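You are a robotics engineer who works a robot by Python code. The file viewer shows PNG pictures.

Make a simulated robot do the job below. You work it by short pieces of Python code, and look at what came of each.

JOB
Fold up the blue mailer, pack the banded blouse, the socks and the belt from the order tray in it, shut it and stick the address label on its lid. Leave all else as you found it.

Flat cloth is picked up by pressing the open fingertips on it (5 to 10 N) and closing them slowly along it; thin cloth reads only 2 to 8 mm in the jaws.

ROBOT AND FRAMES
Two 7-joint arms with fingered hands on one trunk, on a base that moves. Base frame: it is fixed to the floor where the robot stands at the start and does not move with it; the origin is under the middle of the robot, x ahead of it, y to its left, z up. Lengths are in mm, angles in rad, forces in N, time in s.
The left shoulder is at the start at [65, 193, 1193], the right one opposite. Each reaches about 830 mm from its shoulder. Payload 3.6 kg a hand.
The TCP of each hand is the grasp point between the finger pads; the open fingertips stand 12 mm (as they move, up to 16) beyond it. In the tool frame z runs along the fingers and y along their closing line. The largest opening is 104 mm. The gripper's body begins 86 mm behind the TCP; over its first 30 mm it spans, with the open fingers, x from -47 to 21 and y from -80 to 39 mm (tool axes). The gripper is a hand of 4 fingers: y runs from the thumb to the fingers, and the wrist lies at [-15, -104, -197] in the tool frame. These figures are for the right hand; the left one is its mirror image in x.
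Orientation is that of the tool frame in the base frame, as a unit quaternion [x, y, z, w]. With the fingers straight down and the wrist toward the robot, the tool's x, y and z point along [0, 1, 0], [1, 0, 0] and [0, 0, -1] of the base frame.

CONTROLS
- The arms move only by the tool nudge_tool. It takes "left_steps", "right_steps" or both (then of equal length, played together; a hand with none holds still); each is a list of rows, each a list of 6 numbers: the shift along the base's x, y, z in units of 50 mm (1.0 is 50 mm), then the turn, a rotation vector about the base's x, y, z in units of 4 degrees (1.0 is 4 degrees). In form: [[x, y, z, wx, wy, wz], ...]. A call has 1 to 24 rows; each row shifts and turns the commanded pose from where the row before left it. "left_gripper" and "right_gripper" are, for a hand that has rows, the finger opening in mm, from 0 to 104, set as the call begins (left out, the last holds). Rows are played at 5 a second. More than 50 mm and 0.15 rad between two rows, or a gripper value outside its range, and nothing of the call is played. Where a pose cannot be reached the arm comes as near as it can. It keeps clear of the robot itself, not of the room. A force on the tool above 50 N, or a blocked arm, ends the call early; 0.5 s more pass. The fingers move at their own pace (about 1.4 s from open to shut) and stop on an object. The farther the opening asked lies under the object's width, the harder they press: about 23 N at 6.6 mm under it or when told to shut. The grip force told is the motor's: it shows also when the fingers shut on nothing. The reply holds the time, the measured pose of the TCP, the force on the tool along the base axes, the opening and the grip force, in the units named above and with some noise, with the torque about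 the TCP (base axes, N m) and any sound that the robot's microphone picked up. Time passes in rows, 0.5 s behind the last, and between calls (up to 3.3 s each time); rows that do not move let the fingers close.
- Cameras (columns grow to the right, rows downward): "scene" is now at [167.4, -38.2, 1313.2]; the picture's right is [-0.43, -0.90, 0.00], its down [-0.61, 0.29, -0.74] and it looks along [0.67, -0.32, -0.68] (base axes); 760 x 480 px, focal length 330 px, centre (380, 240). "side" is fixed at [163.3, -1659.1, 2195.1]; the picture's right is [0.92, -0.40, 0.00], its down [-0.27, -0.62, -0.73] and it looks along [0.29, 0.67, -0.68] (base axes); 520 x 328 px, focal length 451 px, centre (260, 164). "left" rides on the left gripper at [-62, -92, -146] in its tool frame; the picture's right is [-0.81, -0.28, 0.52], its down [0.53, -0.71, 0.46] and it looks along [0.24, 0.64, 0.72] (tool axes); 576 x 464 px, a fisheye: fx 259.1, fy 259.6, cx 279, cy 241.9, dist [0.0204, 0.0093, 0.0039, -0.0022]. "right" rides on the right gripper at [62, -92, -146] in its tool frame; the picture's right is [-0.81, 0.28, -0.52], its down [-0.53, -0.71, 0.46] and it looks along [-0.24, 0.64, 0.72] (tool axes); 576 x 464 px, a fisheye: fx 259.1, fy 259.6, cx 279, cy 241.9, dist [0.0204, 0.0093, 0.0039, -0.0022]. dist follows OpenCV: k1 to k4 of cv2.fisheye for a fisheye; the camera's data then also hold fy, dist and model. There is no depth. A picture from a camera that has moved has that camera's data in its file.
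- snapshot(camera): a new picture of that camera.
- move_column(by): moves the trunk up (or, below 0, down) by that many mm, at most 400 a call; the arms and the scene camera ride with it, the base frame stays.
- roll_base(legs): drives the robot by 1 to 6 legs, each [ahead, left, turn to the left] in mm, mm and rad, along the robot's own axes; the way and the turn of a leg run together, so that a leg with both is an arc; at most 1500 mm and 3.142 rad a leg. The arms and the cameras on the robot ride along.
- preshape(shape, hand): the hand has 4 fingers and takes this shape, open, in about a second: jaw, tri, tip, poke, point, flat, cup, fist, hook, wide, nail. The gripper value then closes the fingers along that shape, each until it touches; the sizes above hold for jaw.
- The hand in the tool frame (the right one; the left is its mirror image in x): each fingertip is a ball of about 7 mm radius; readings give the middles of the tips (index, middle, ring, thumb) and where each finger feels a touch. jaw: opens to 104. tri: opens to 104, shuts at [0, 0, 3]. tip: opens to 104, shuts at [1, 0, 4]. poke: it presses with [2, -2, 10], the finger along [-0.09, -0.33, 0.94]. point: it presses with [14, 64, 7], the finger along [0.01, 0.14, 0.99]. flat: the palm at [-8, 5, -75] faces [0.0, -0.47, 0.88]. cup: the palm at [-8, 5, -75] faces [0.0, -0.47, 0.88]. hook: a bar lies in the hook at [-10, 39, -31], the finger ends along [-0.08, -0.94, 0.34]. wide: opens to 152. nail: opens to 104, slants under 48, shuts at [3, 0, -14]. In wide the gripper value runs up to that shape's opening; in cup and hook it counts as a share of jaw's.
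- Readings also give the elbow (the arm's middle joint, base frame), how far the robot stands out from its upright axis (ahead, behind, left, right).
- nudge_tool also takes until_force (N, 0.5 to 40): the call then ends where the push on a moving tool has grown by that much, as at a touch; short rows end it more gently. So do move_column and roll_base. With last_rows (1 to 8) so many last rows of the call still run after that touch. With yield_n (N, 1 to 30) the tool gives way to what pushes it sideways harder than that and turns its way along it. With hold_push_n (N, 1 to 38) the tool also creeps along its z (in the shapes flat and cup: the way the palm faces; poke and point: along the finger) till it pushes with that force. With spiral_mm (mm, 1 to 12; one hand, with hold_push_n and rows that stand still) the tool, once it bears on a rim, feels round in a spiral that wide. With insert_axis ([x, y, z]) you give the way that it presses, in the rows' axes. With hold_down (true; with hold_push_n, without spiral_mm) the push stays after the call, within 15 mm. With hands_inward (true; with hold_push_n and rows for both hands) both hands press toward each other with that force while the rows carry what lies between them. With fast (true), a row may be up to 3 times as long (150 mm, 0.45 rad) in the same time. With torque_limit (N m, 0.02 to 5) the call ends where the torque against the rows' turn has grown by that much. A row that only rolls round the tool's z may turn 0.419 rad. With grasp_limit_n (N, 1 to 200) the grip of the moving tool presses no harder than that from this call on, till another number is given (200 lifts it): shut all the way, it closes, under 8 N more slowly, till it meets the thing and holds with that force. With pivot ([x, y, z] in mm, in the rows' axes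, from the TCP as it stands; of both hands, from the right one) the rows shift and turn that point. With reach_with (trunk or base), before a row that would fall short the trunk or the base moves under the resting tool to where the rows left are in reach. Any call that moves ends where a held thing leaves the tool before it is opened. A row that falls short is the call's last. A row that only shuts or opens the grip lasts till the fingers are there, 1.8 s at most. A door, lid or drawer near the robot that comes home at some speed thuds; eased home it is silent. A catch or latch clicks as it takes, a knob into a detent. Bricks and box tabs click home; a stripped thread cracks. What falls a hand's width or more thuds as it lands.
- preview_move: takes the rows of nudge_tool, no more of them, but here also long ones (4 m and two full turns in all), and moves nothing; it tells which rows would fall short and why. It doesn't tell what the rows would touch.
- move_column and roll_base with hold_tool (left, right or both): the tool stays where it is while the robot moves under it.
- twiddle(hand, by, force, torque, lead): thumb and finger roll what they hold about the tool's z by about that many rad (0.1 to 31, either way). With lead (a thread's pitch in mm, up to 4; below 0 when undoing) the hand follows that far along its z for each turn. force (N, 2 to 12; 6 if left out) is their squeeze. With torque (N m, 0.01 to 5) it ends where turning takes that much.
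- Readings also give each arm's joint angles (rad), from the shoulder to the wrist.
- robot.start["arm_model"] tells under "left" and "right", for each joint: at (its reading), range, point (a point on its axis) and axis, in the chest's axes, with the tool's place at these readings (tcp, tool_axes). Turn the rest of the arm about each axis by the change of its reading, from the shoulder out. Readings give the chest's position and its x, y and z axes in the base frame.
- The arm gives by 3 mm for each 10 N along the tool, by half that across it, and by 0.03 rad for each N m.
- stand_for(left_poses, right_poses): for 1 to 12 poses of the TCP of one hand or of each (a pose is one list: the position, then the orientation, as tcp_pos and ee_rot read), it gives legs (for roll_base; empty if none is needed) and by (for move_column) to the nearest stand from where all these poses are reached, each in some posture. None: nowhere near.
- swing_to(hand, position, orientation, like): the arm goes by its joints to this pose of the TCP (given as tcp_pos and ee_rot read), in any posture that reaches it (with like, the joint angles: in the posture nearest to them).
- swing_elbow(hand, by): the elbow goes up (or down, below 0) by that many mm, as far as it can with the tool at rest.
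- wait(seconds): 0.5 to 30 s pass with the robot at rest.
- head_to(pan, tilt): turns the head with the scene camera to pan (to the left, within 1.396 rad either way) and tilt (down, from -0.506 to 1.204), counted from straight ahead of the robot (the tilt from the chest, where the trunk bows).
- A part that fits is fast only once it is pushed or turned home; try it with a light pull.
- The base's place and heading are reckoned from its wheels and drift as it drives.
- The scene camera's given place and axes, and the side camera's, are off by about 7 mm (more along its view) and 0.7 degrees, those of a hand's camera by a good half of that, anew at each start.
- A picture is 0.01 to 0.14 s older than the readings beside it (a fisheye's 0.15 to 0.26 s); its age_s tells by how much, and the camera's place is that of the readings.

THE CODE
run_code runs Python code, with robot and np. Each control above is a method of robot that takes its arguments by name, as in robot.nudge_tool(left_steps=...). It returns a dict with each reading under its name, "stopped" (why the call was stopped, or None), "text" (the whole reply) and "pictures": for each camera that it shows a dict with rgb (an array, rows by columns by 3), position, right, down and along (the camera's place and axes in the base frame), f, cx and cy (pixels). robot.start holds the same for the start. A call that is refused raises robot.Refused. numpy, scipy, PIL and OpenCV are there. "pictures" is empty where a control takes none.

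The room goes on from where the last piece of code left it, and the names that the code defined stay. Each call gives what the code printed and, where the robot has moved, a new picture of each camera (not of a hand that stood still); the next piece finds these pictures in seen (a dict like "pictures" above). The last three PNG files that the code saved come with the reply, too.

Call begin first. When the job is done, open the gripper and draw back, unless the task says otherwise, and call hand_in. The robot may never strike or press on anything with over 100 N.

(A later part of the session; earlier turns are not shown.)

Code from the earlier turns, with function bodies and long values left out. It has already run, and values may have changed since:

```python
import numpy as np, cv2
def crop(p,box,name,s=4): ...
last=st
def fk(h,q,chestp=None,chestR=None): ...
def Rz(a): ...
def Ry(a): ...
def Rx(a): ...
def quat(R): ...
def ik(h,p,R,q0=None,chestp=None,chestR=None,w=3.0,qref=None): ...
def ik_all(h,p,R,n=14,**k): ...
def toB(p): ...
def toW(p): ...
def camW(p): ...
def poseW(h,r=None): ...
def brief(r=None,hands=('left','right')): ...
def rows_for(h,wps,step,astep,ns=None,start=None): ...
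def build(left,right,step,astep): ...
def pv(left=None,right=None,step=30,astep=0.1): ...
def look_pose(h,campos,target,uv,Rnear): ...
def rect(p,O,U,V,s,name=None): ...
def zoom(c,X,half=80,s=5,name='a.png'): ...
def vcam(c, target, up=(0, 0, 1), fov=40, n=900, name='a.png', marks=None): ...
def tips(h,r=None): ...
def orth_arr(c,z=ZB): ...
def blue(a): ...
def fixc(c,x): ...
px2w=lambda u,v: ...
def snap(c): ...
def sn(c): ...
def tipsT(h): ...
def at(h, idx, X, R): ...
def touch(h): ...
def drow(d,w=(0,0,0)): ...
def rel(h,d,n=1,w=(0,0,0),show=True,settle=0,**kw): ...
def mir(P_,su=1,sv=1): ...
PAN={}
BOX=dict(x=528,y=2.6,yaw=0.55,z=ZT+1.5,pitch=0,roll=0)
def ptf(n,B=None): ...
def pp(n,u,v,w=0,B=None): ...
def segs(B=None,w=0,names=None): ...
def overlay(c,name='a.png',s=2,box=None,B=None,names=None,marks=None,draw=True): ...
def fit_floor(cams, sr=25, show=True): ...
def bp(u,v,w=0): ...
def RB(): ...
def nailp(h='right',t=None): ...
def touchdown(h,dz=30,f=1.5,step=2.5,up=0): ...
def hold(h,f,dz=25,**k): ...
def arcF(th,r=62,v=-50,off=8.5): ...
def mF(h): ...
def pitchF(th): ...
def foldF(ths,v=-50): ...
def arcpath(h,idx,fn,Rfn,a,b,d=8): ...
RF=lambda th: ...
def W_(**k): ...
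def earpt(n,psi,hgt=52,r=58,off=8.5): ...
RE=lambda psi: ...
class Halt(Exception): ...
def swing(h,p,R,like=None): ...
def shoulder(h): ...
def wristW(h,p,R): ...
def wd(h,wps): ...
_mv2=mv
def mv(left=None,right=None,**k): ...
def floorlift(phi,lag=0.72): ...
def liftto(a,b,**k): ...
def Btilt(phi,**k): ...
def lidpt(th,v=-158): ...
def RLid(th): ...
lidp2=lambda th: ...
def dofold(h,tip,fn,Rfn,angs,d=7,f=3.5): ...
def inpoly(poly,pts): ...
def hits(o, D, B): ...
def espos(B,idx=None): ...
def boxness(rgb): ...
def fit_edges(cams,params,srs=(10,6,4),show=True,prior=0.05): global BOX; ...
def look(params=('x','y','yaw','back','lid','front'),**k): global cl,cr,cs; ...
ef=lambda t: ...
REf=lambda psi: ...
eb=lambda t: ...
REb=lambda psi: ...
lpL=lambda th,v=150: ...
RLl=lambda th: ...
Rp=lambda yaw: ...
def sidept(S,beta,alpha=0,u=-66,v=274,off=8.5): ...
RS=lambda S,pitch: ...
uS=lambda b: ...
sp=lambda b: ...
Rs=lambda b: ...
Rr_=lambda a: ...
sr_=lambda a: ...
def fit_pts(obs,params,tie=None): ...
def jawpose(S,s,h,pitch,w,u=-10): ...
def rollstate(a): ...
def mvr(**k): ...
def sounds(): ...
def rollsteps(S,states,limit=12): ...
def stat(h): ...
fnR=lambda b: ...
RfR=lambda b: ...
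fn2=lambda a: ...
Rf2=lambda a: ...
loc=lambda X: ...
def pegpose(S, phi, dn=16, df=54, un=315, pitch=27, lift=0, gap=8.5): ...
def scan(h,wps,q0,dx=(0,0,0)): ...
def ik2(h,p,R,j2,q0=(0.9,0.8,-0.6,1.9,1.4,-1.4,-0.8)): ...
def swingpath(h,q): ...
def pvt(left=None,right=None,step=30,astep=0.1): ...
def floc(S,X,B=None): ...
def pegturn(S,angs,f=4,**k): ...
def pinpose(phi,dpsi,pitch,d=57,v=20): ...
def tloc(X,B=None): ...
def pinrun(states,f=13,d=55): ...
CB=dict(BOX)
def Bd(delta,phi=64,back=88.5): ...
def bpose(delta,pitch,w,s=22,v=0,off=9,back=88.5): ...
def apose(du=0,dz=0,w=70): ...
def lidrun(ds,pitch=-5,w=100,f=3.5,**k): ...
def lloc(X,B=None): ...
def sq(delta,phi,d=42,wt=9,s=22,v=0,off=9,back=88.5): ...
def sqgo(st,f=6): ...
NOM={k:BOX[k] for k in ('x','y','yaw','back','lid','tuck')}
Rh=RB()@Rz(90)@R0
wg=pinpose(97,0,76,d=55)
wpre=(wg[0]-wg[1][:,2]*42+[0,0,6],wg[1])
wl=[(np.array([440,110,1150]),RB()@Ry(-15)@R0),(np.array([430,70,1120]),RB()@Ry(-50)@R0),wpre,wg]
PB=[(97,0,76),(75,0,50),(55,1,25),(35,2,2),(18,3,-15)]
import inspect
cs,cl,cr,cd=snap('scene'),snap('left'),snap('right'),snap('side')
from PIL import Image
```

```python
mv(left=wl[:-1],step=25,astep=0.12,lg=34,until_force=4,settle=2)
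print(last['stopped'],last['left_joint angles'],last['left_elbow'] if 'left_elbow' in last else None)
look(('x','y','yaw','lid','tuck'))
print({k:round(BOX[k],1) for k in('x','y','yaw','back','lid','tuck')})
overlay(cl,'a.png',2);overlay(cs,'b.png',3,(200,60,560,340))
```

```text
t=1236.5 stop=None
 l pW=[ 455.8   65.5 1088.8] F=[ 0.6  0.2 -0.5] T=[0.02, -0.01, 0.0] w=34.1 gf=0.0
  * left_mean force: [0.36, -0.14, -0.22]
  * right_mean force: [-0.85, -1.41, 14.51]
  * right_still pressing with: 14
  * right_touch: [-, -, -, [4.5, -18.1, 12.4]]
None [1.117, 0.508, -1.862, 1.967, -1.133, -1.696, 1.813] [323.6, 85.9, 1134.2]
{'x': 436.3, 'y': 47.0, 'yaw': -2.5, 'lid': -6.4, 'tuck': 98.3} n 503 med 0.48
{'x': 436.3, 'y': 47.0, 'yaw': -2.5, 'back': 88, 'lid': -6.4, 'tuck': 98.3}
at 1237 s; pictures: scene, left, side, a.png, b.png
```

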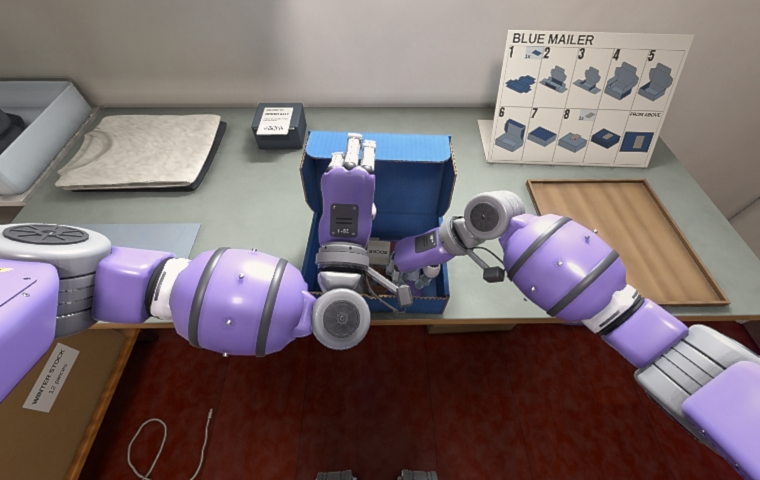

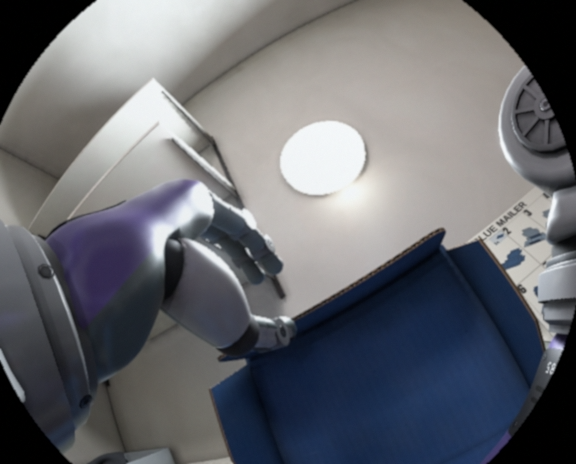

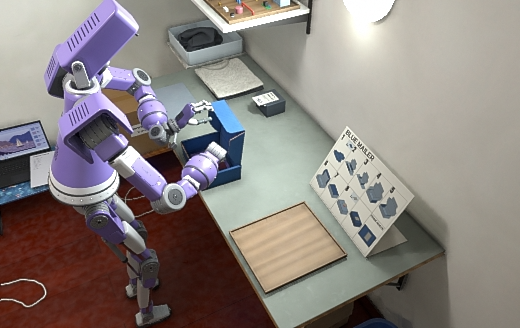

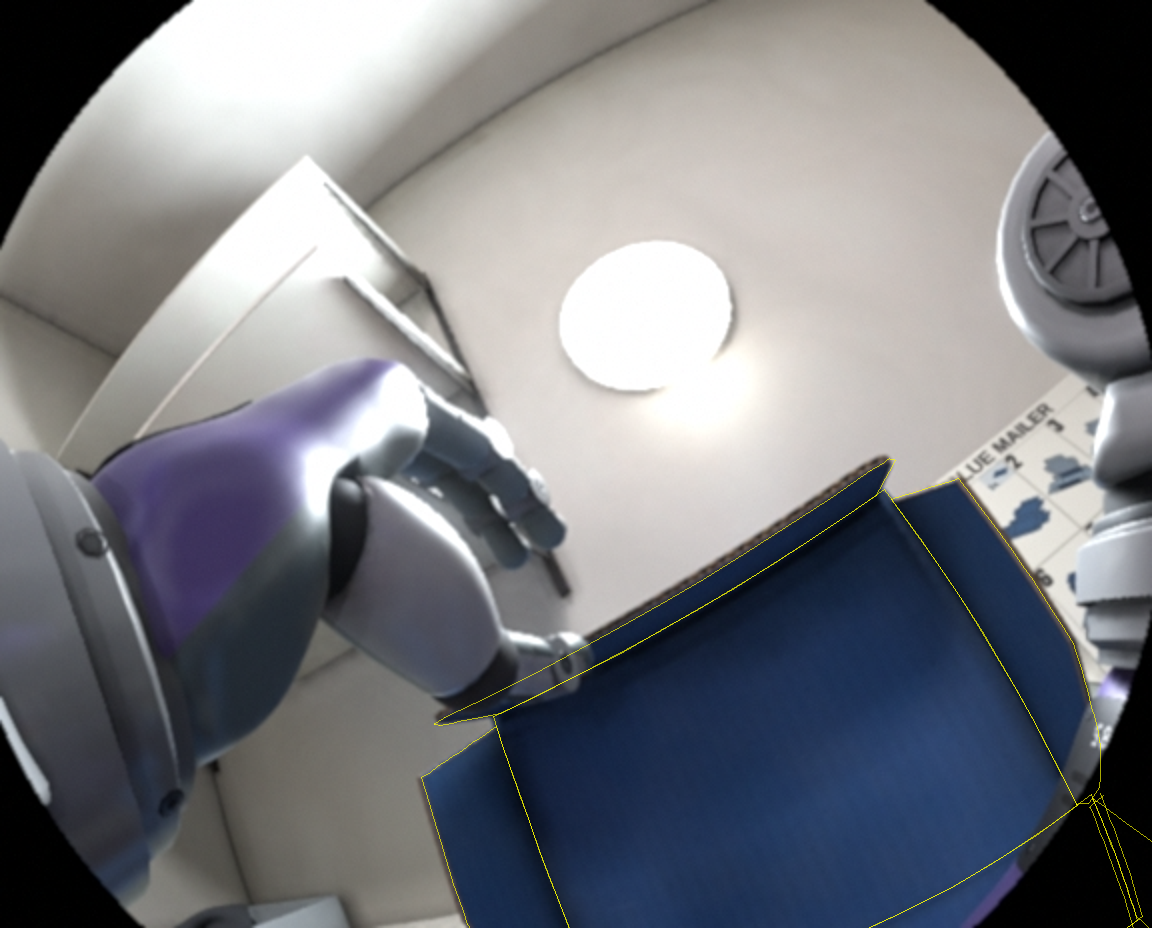

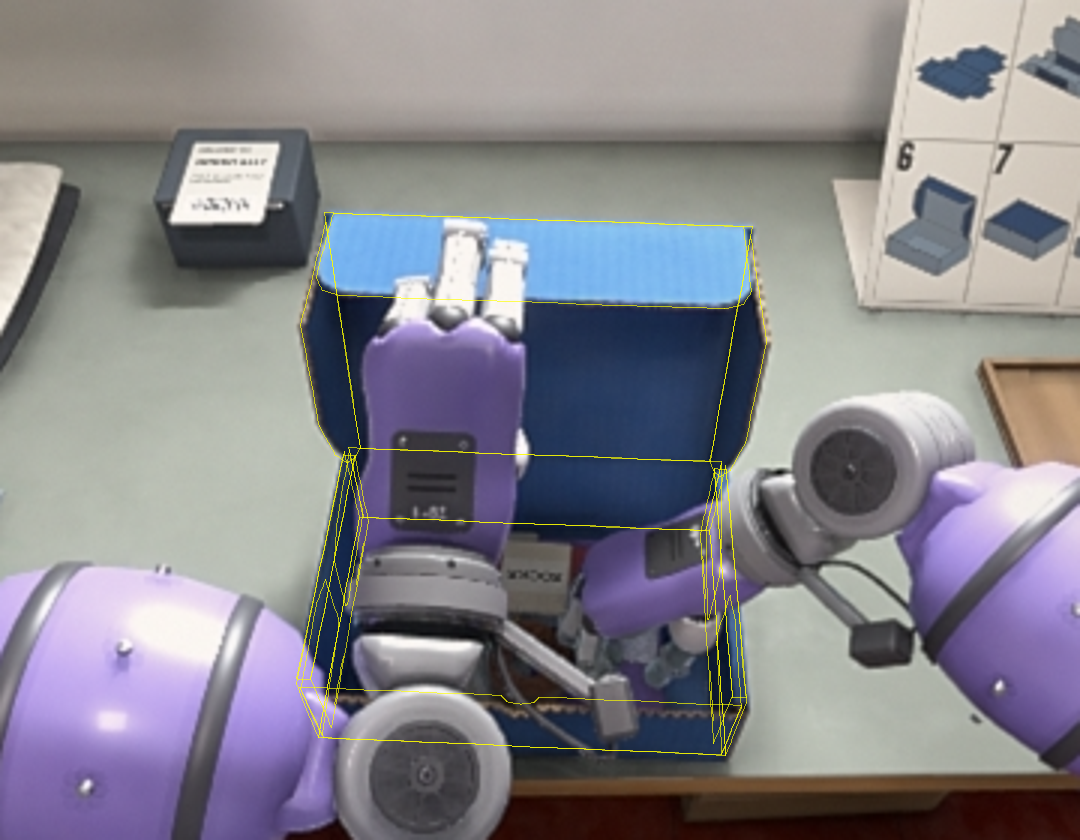

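```python
NOM.update({k:BOX[k] for k in('x','y','yaw','back','lid','tuck')})
print([tloc(t) for t in tips('left')])
wg=pinpose(98,0,76,d=55);print(wg[0])
mv(left=wg,step=8,until_force=1.5,settle=2)
print([tloc(t) for t in tips('left')],touch('left'))
if not last['stopped']:
    rel('left',[0,0,0],5,left_gripper=0,grasp_limit_n=200)
    print([tloc(t) for t in tips('left')],touch('left'),mF('left'))
```

```text
[array([ 88.8,  11. , -41.3]), array([ 89.2,  27. , -40.8]), array([154.5,  44.1, -25.2]), array([102. ,  19.6,   6.6])]
[ 495.9   64.4 1071.1]
t=1239.2 stop=None
 l pW=[ 497.8   63.1 1070.8] F=[-0.5  0.6 -0.3] T=[-0.02, 0.01, -0.01] w=34.1 gf=0.1
  * left_mean force: [-0.01, 0.06, 0.02]
  * right_mean force: [-0.64, -0.81, 14.09]
  * right_still pressing with: 14
  * right_touch: [[10.2, 15.4, 11.5], -, -, [3.8, -18.2, 11.9]]
[array([ 46.7,  10.4, -23.4]), array([ 47.2,  26.4, -23. ]), array([112.5,  43.4,  -7. ]), array([59.7, 19.1, 24.6])] None
t=1241.8 stop=None
 l pW=[ 497.3   64.1 1071.5] F=[0.5 2.5 1.1] T=[-0.05, -0.1, -0.01] w=0.0 gf=22.8
  * left_mean force: [0.09, 0.53, 0.7]
  * left_touch: [[-10.3, 0.8, 5.3], [5.2, 0.8, 6.0], -, [-0.9, -2.7, 1.3]]
  * right_mean force: [-0.75, -0.35, 13.78]
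  * right_still pressing with: 14
  * right_touch: [[8.4, 14.5, 12.2], -, -, [2.6, -17.3, 12.4]]
[array([51.7,  8.8, -5. ]), array([53.4, 27.3, -5.5]), array([120.2,  44.9, -11.1]), array([55.8, 18.4,  8.1])] [[-10.3, 0.8, 5.3], [5.2, 0.8, 6.0], None, [-0.9, -2.7, 1.3]] [0.1 0.5 0.7]
at 1242 s; pictures: scene, left, side
```

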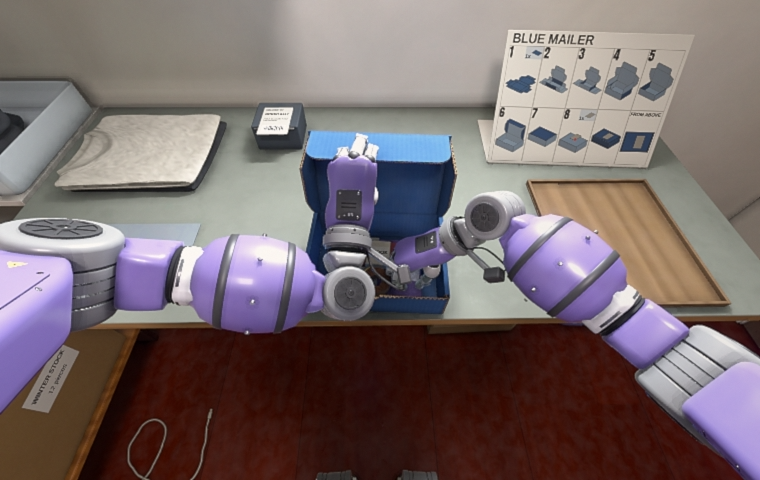

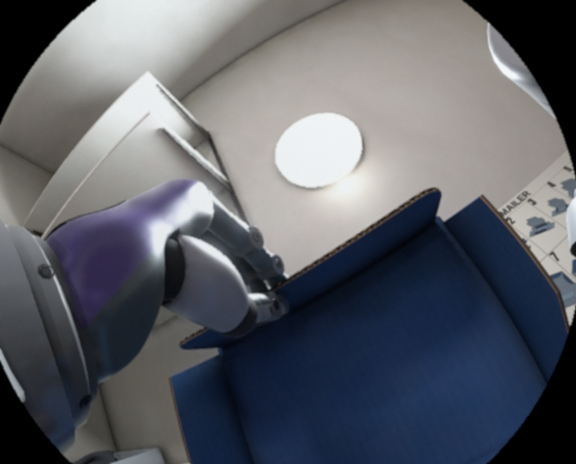

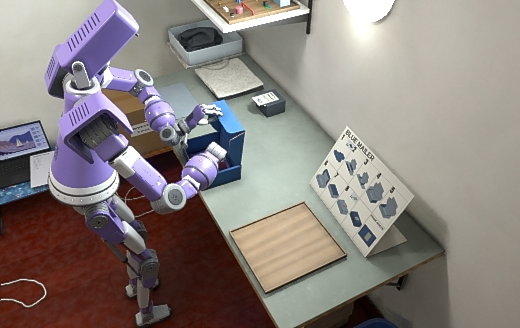

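```python
pinrun([(98,0,76),(75,0,50),(55,1,25)])
print(mF('right'),last['left_elbow'])
BOX['tuck']=55
look(('x','y','yaw','lid','tuck'))
print([tloc(t) for t in tips('left')])
overlay(cl,'a.png',2)
```

```text
(75, 0, 50) None [ 0.8 -0.3  0.6] [-0.08, -0.16, 0.0] [[-9.3, 1.3, 5.2], [3.7, 1.0, 7.6], None, [-1.3, -2.8, 0.9]] [1.267, 0.546, -1.649, 2.098, -0.456, -1.538, 1.639]
(55, 1, 25) None [ 1.3 -1.5  1. ] [-0.01, -0.17, 0.01] [[-8.7, 1.3, 5.9], [2.0, 1.9, 9.2], None, [-2.1, -4.1, 1.2]] [1.415, 0.536, -1.422, 2.063, 0.25, -1.51, 1.414]
[-0.4  0.5 13.6] [364.9, 91.5, 1220.8]
{'x': 436.0, 'y': 46.3, 'yaw': -2.2, 'lid': -4.7, 'tuck': 54.7} n 505 med 0.66
[array([50.9, 12.9, -8.1]), array([52. , 27.7, -9.8]), array([118.2,  47. , -27.4]), array([57.4, 20.1,  1.9])]
at 1247 s; pictures: scene, left, side, a.png
```

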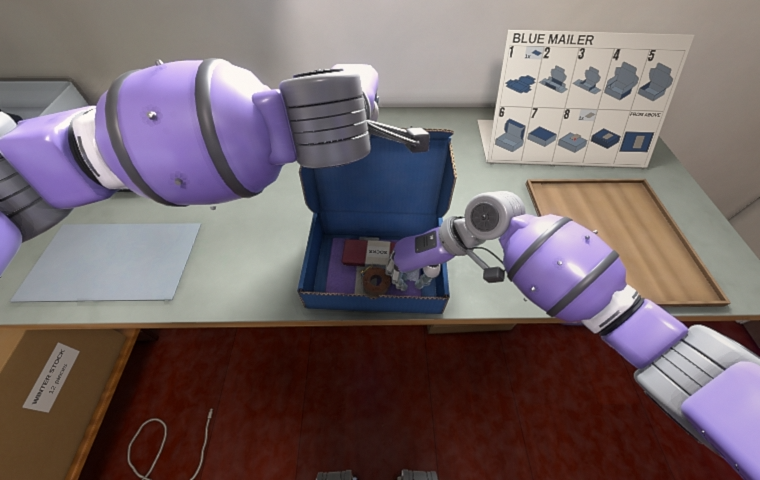

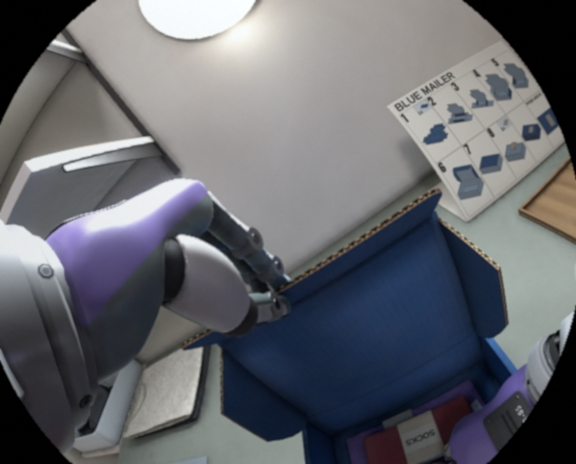

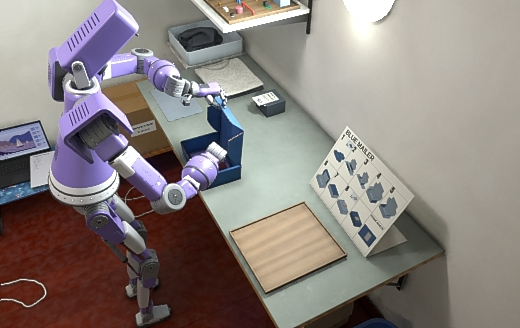

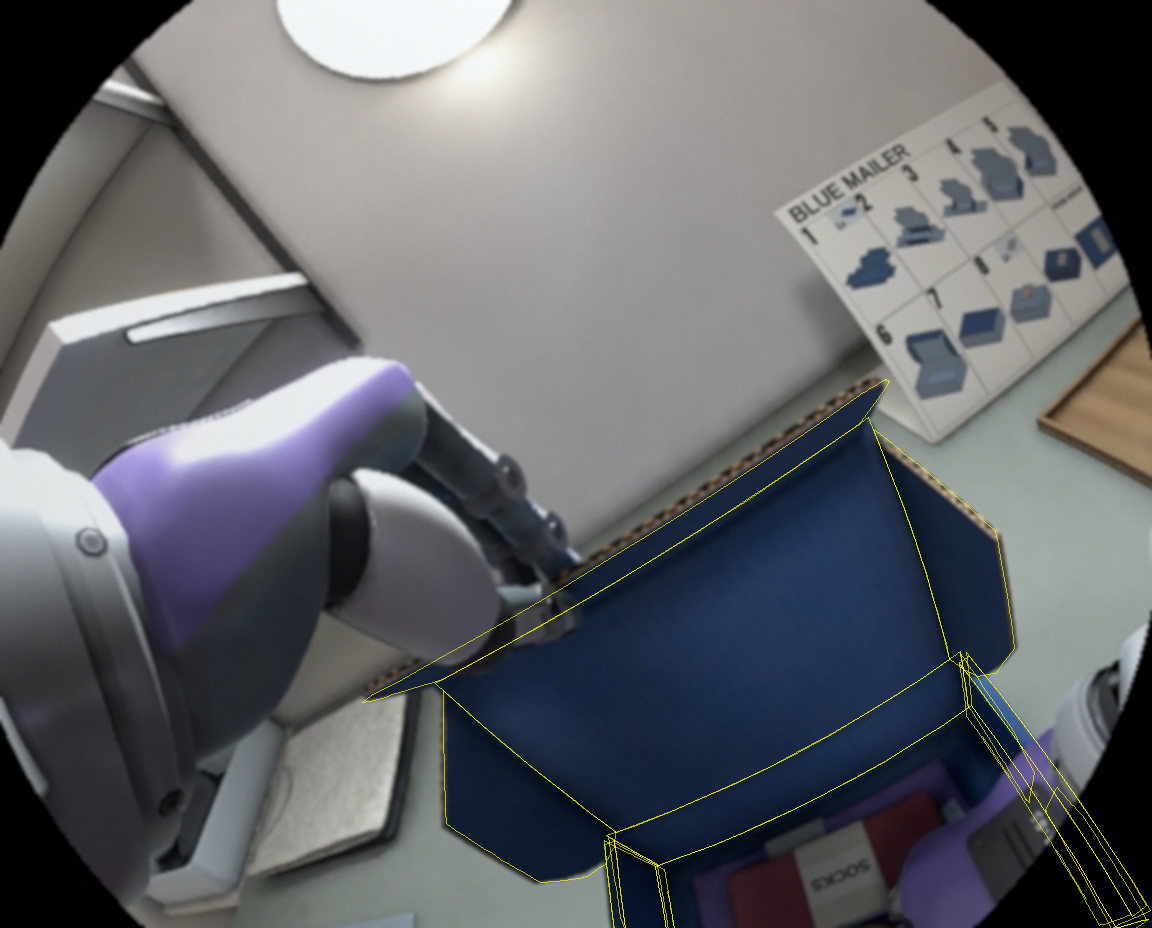

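```python
pinrun([(55,1,25),(35,2,2)])
BOX['tuck']=35
look(('x','y','yaw','lid','tuck'))
print([tloc(t) for t in tips('left')],mF('right'),last['left_elbow'])
if abs(BOX['tuck']-35)<8:
    pinrun([(35,2,2),(18,3,-15)])
    BOX['tuck']=18
    look(('x','y','yaw','lid','tuck'))
    print([tloc(t) for t in tips('left')],mF('right'),last['left_elbow'])
overlay(cl,'a.png',2)
```

```text
(35, 2, 2) None [1.6 0.3 4.1] [-0.05, -0.3, 0.01] [[-9.1, 0.3, 6.4], [2.2, 1.4, 9.5], None, [-2.0, -7.1, -1.7]] [1.534, 0.438, -1.286, 1.763, 0.785, -1.541, 1.171]
{'x': 438.2, 'y': 47.1, 'yaw': -2.5, 'lid': -2.2, 'tuck': 32.9} n 567 med 0.99
[array([48.7, 11.5, -7. ]), array([49.8, 26.3, -8.6]), array([114.9,  45.3, -30.3]), array([56. , 18.4,  4.4])] [-0.3 -0.2 14.2] [384.8, 66.9, 1252.8]
(18, 3, -15) None [1.8 2.1 1.6] [-0.01, -0.12, 0.0] [[-10.5, 0.1, 4.7], [3.1, 1.1, 8.8], None, [-1.9, -4.6, 0.9]] [1.597, 0.295, -1.225, 1.379, 1.059, -1.623, 0.929]
{'x': 437.0, 'y': 46.2, 'yaw': -2.8, 'lid': -3.5, 'tuck': 21.2} n 593 med 0.74
[array([51.6, 11.9, -4.3]), array([51.6, 28. , -5.4]), array([115. ,  46.7, -32.1]), array([59.3, 19.4,  6.6])] [-0.3 -0.6 14.5] [402.3, 26.2, 1271.1]
at 1250 s; pictures: scene, left, side, a.png
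```

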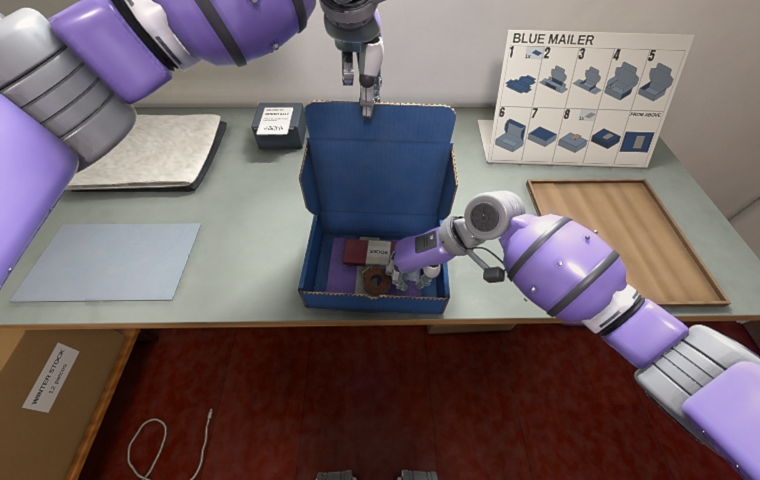

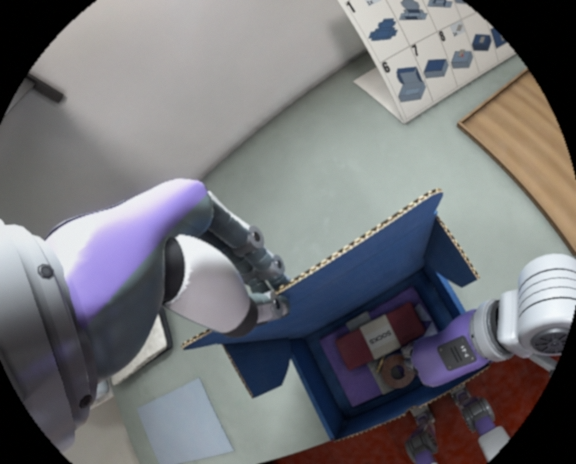

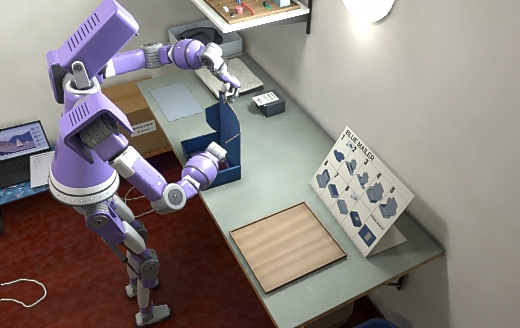

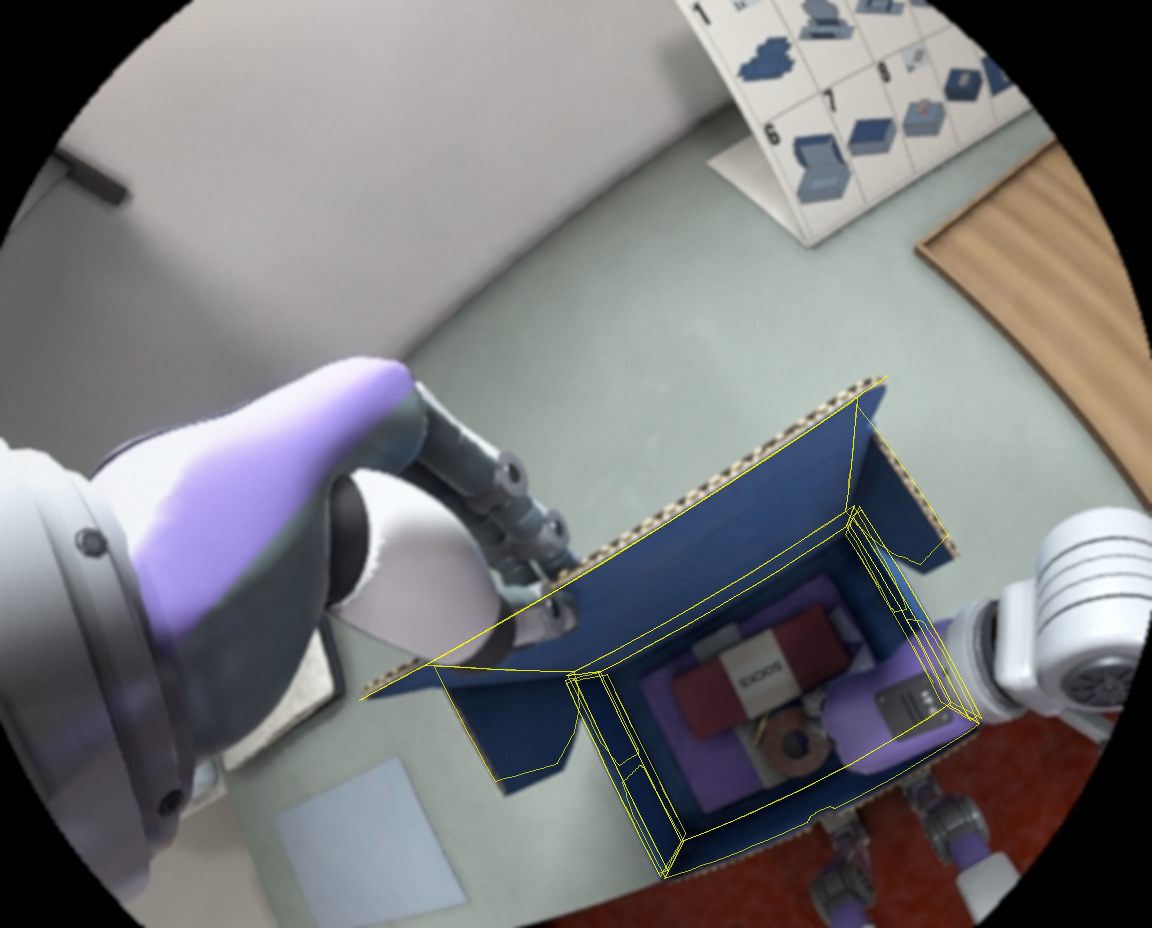

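```python
B0=dict(BOX)
for l,t in((2,5),(4,0),(0,12)):
    BOX.update(B0);BOX.update(lid=l,tuck=t);fit_edges([cs,cl],['x','y','yaw','lid','tuck'])
overlay(cl,'a.png',2)
pinrun([(18,3,-15),(35,2,8),(52,1,28)])
print(mF('left'))
```

```text
{'x': 432.7, 'y': 46.4, 'yaw': -2.9, 'lid': -1.8, 'tuck': 12.3} n 365 med 0.49
{'x': 432.7, 'y': 46.4, 'yaw': -2.9, 'lid': -1.8, 'tuck': 12.4} n 366 med 0.48
{'x': 432.8, 'y': 46.4, 'yaw': -2.9, 'lid': -1.8, 'tuck': 12.4} n 365 med 0.49
(35, 2, 8) None [0.7 1.5 3. ] [0.03, -0.07, 0.04] [[-9.0, 0.4, 3.7], [4.7, 0.0, 6.7], None, [-1.7, -3.1, 1.1]] [1.524, 0.461, -1.312, 1.833, 0.686, -1.513, 1.222]
(52, 1, 28) None [0.3 1.  4.9] [-0.02, -0.13, 0.07] [[-9.7, 1.0, 5.2], [3.8, 1.0, 7.2], None, [-1.3, -3.4, 1.1]] [1.414, 0.539, -1.452, 2.077, 0.18, -1.497, 1.44]
[0.3 1.  4.9]
at 1254 s; pictures: scene, left, side, a.png
```

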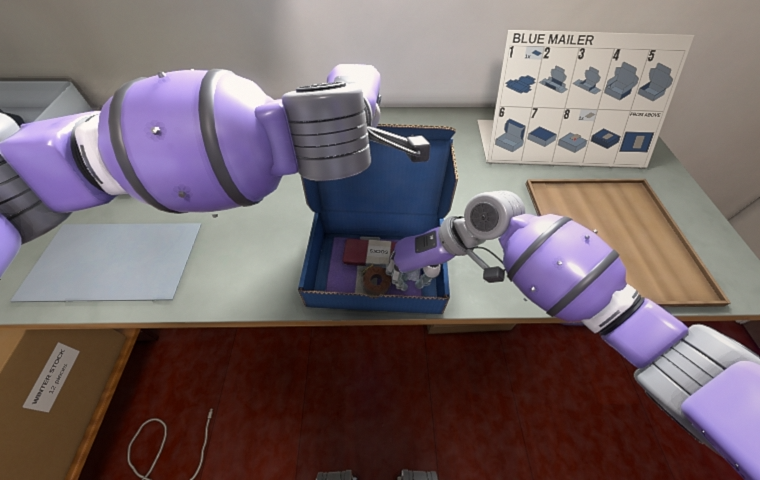

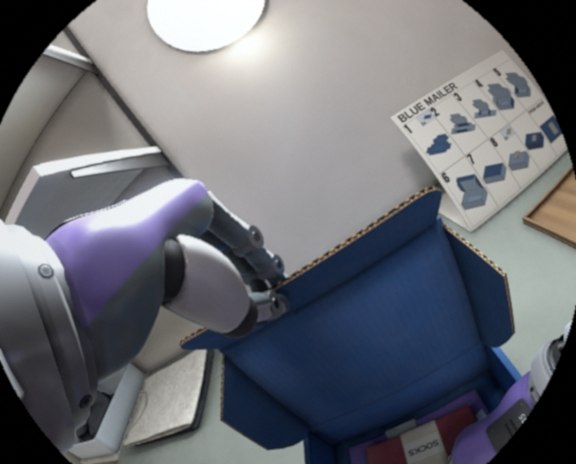

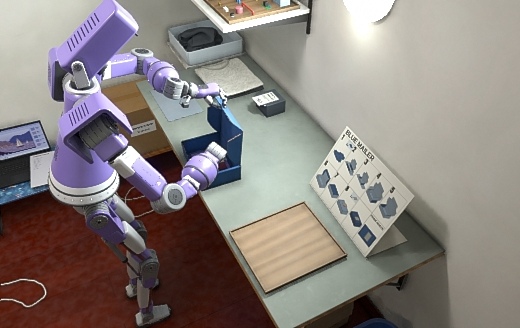

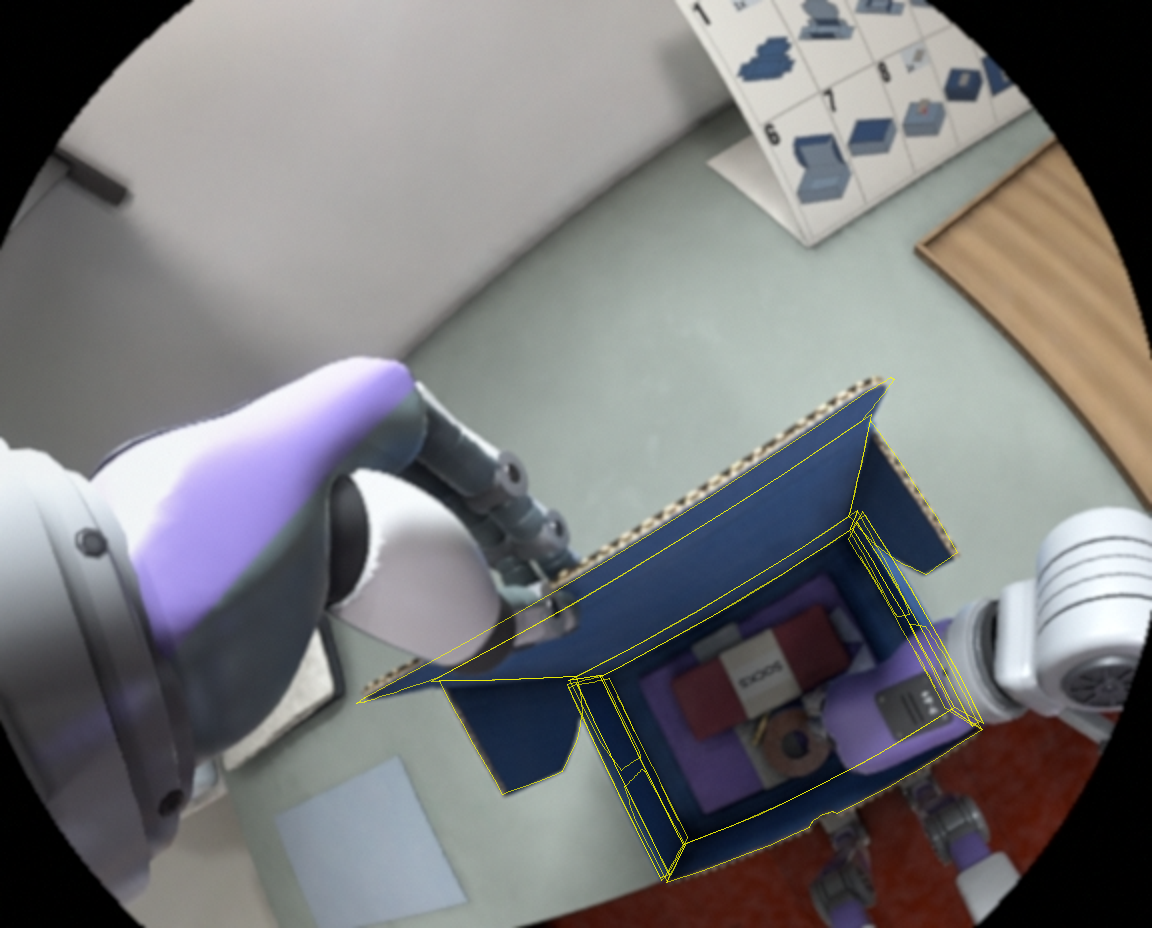

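```python
rel('left',[0,0,0],4,left_gripper=44,show=False)
p,R=poseW('left')
mv(left=(p-R[:,2]*50,R),step=10,until_force=3,settle=3)
B0=dict(BOX);B0.update(x=432.8,y=46.4,yaw=-2.9)
cs,cl,cr=snap('scene'),snap('left'),snap('right')
for l,t in((-8,56),(-4,50),(-8,64)):
    BOX.update(B0);BOX.update(lid=l,tuck=t);fit_edges([cs,cl,cr],['x','y','yaw','lid','tuck'])
overlay(cl,'a.png',2);overlay(cr,'b.png',2)
```

```text
t=1260.6 stop=None
 l pW=[ 487.5   64.9 1153.8] F=[ 0.6  0.4 -0.8] T=[0.02, -0.04, 0.03] w=44.3 gf=0.0
  * left_mean force: [0.13, 0.35, 0.11]
  * right_mean force: [0.08, -1.32, 14.19]
  * right_still pressing with: 14
  * right_touch: [[9.1, 14.8, 12.2], -, -, [4.1, -18.2, 12.1]]
{'x': 437.7, 'y': 46.0, 'yaw': -3.0, 'lid': -5.2, 'tuck': 45.1} n 504 med 1.0
{'x': 437.7, 'y': 46.0, 'yaw': -3.0, 'lid': -5.2, 'tuck': 44.7} n 505 med 1.0
{'x': 437.7, 'y': 45.9, 'yaw': -3.0, 'lid': -5.0, 'tuck': 66.2} n 502 med 1.0
at 1261 s; pictures: scene, left, side, a.png, b.png
```

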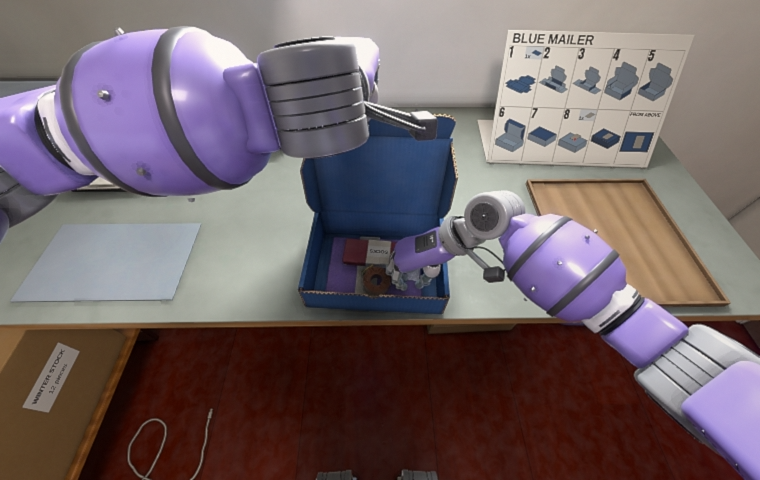

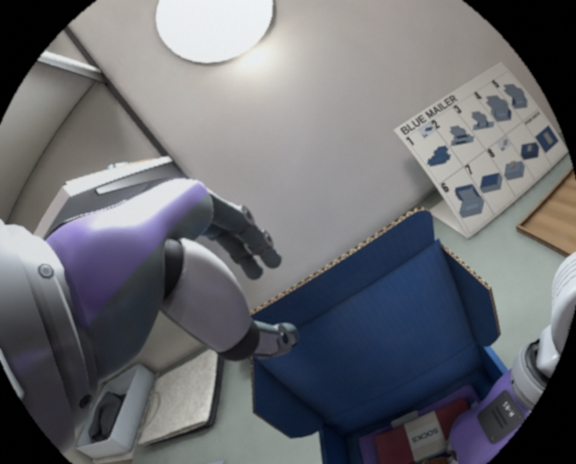

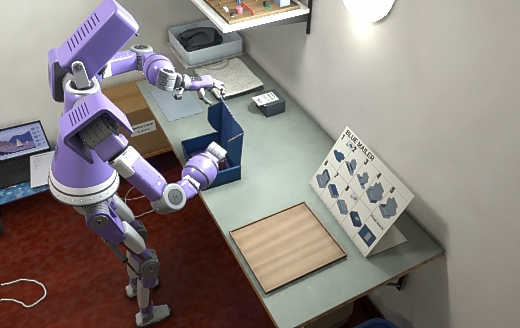

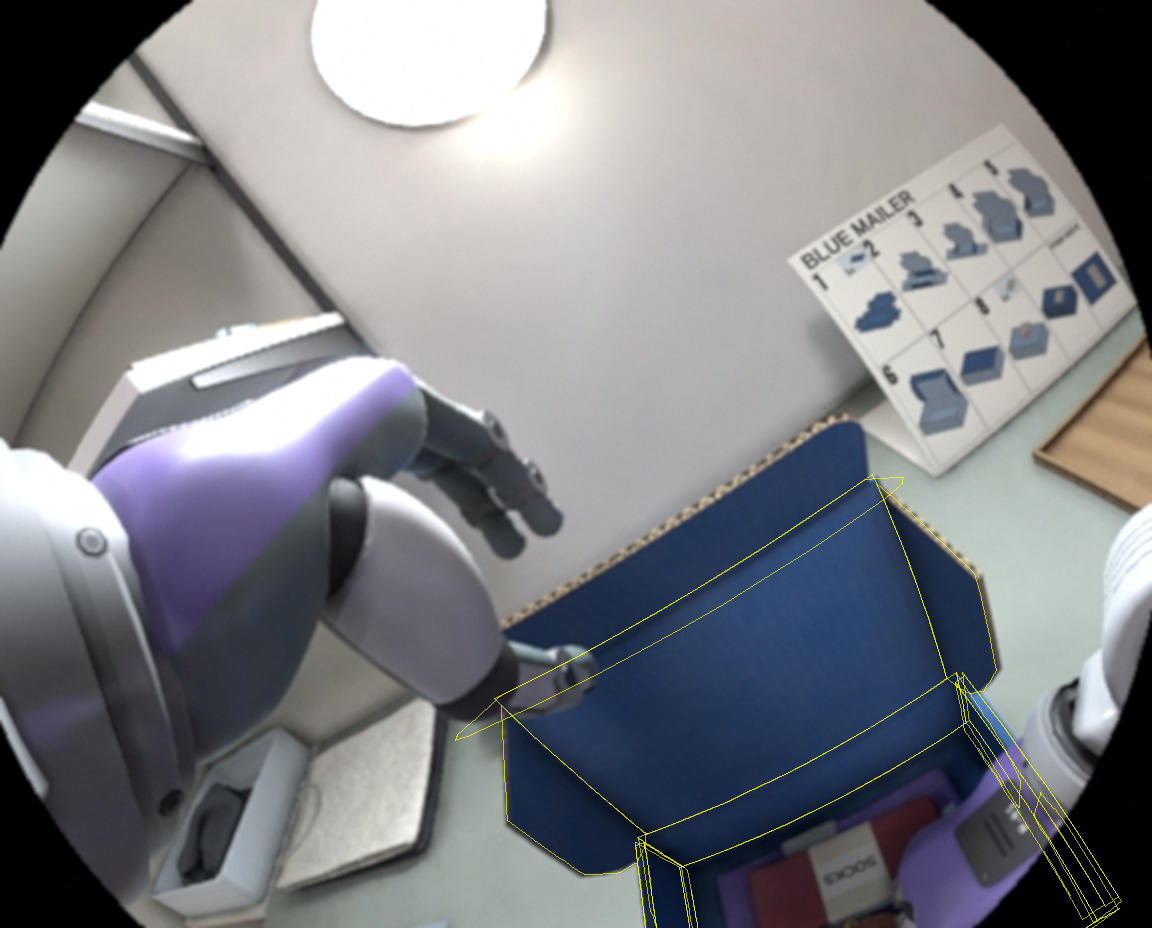

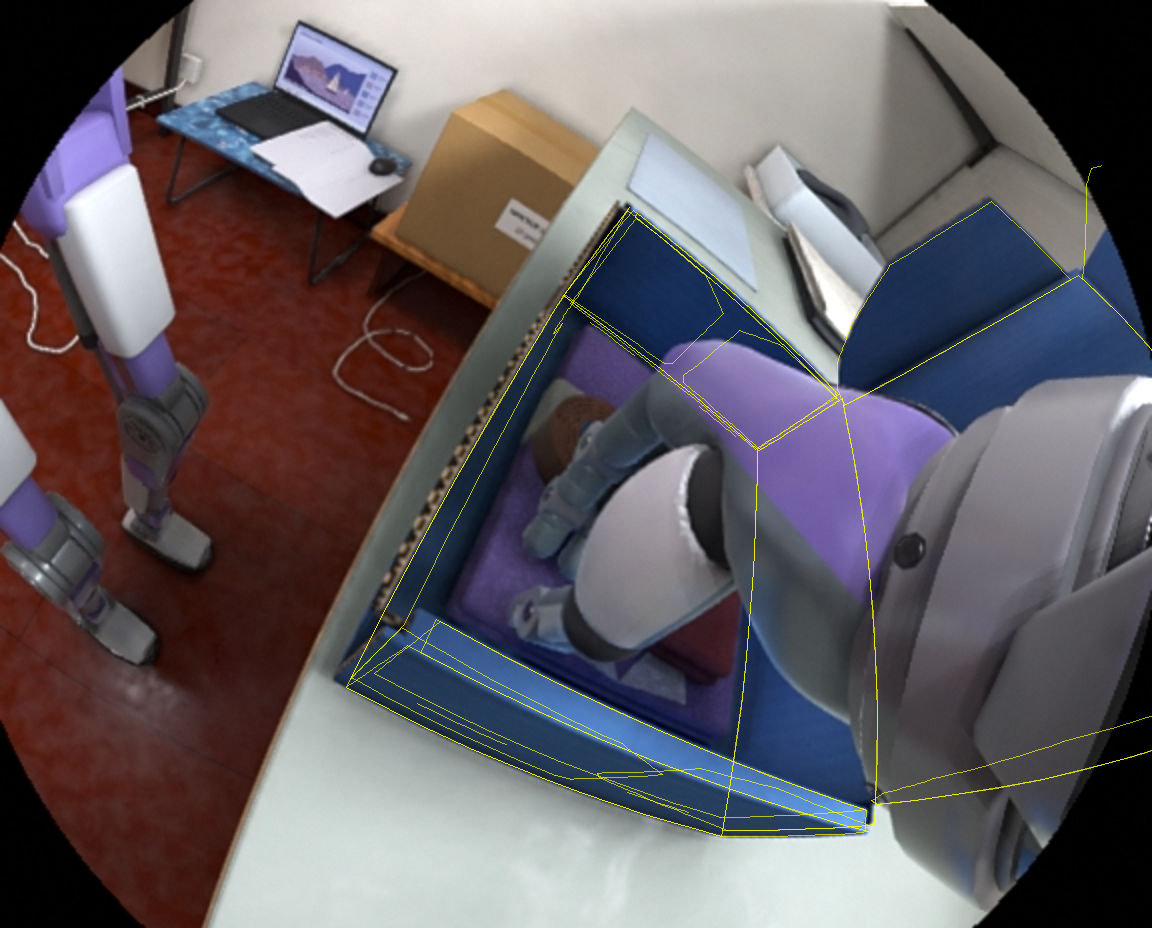

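```python
for l,t in((-7,15),(-7,25),(-7,32)):
    BOX.update(B0);BOX.update(lid=l,tuck=t);fit_edges([cs,cl,cr],['x','y','yaw','lid','tuck'])
BOX.update(B0);BOX.update(lid=-7,tuck=25);fit_edges([cs,cl,cr],['x','y','yaw','back','lid','tuck'])
overlay(cl,'a.png',2);overlay(cs,'b.png',3,(200,60,560,340))
```

```text
{'x': 437.7, 'y': 46.0, 'yaw': -3.0, 'lid': -5.1, 'tuck': 44.4} n 505 med 0.99
{'x': 437.8, 'y': 46.0, 'yaw': -3.0, 'lid': -4.8, 'tuck': 37.0} n 520 med 0.99
{'x': 437.7, 'y': 46.0, 'yaw': -3.0, 'lid': -4.9, 'tuck': 37.3} n 518 med 0.97
{'x': 437.7, 'y': 46.0, 'yaw': -2.9, 'back': 84.4, 'lid': 1.2, 'tuck': 393.5} n 523 med 0.97
at 1261 s; pictures: a.png, b.png
```

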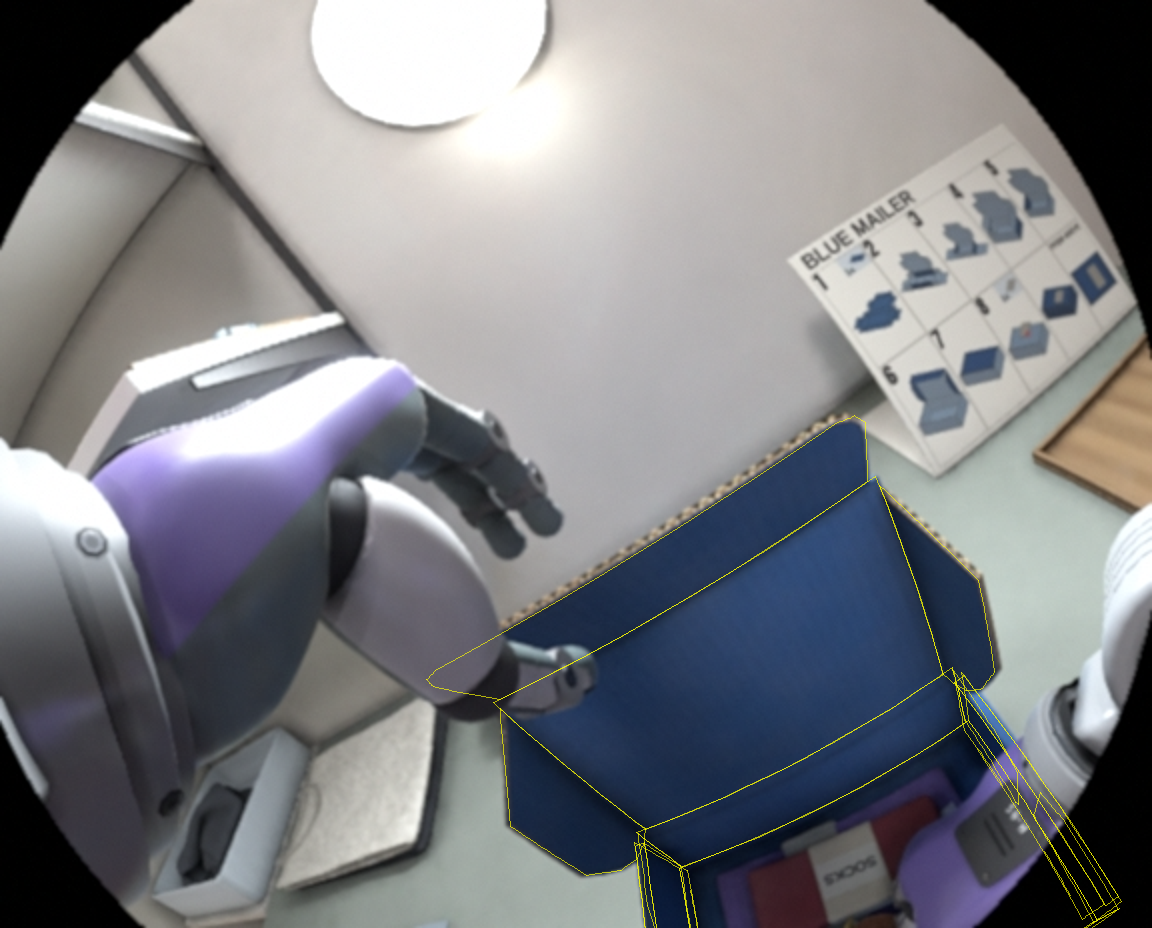

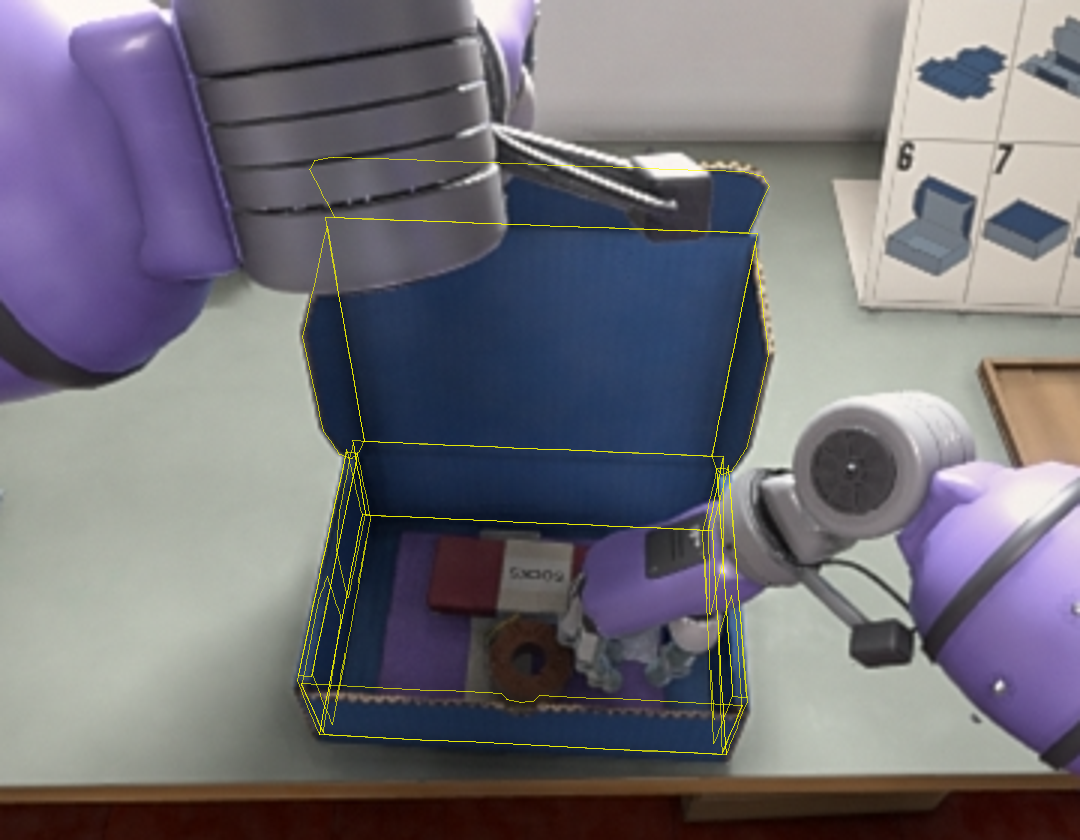

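```python
BOX.update(B0);BOX.update(x=436.5,y=46.3,yaw=-2.8,back=88,lid=-5.2,tuck=35)
NOM.update({k:BOX[k] for k in('x','y','yaw','back','lid','tuck')})
wg=pinpose(35,0,18,d=55);wpre=(wg[0]-wg[1][:,2]*45+RB()@np.array([-4,0,0]),wg[1])
print(poseW('left')[0],wpre[0],wg[0])
pvt(left=[wpre,wg],step=10)
mv(left=wpre,step=10,until_force=2,settle=2,show=False)
print([tloc(t) for t in tips('left')])
mv(left=wg,step=8,until_force=1.5,settle=2,show=False)
print(last['stopped'],[tloc(t) for t in tips('left')],touch('left'))
if not last['stopped']:
    rel('left',[0,0,0],5,left_gripper=0,grasp_limit_n=200)
    print([tloc(t) for t in tips('left')],touch('left'),mF('left'))
```

```text
[ 487.5   64.9 1153.8] [ 506.2   62.9 1165.2] [ 524.1   62.  1122.4]
[array([ 94.9,  10.9, -34.5]), array([ 96. ,  28.2, -33.1]), array([159.1,  44.6,  -8.7]), array([106.1,  19.5,  24.5])]
None [array([ 52.1,  10. , -29.3]), array([ 53.2,  27.3, -28. ]), array([116.4,  43.6,  -3.6]), array([63.3, 18.9, 29.7])] None
t=1267.8 stop=None
 l pW=[ 522.8   60.4 1125. ] F=[-0.1 -1.3  0.6] T=[-0.04, -0.05, -0.02] w=0.1 gf=22.7
  * left_mean force: [0.23, -0.01, 0.07]
  * left_touch: [[-6.9, 0.5, 3.4], [7.6, 0.0, 2.4], -, [0.5, -3.0, 2.2]]
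  * right_mean force: [-0.38, -0.63, 13.95]
  * right_still pressing with: 14
  * right_touch: [-, -, -, [3.4, -17.5, 12.5]]
[array([56. , 11.2, -4.5]), array([58.8, 27.4, -3.9]), array([125.5,  43.3,  -5.6]), array([61. , 18.6,  7.5])] [[-6.9, 0.5, 3.4], [7.6, 0.0, 2.4], None, [0.5, -3.0, 2.2]] [ 0.2 -0.   0.1]
at 1268 s; pictures: scene, left, side
```

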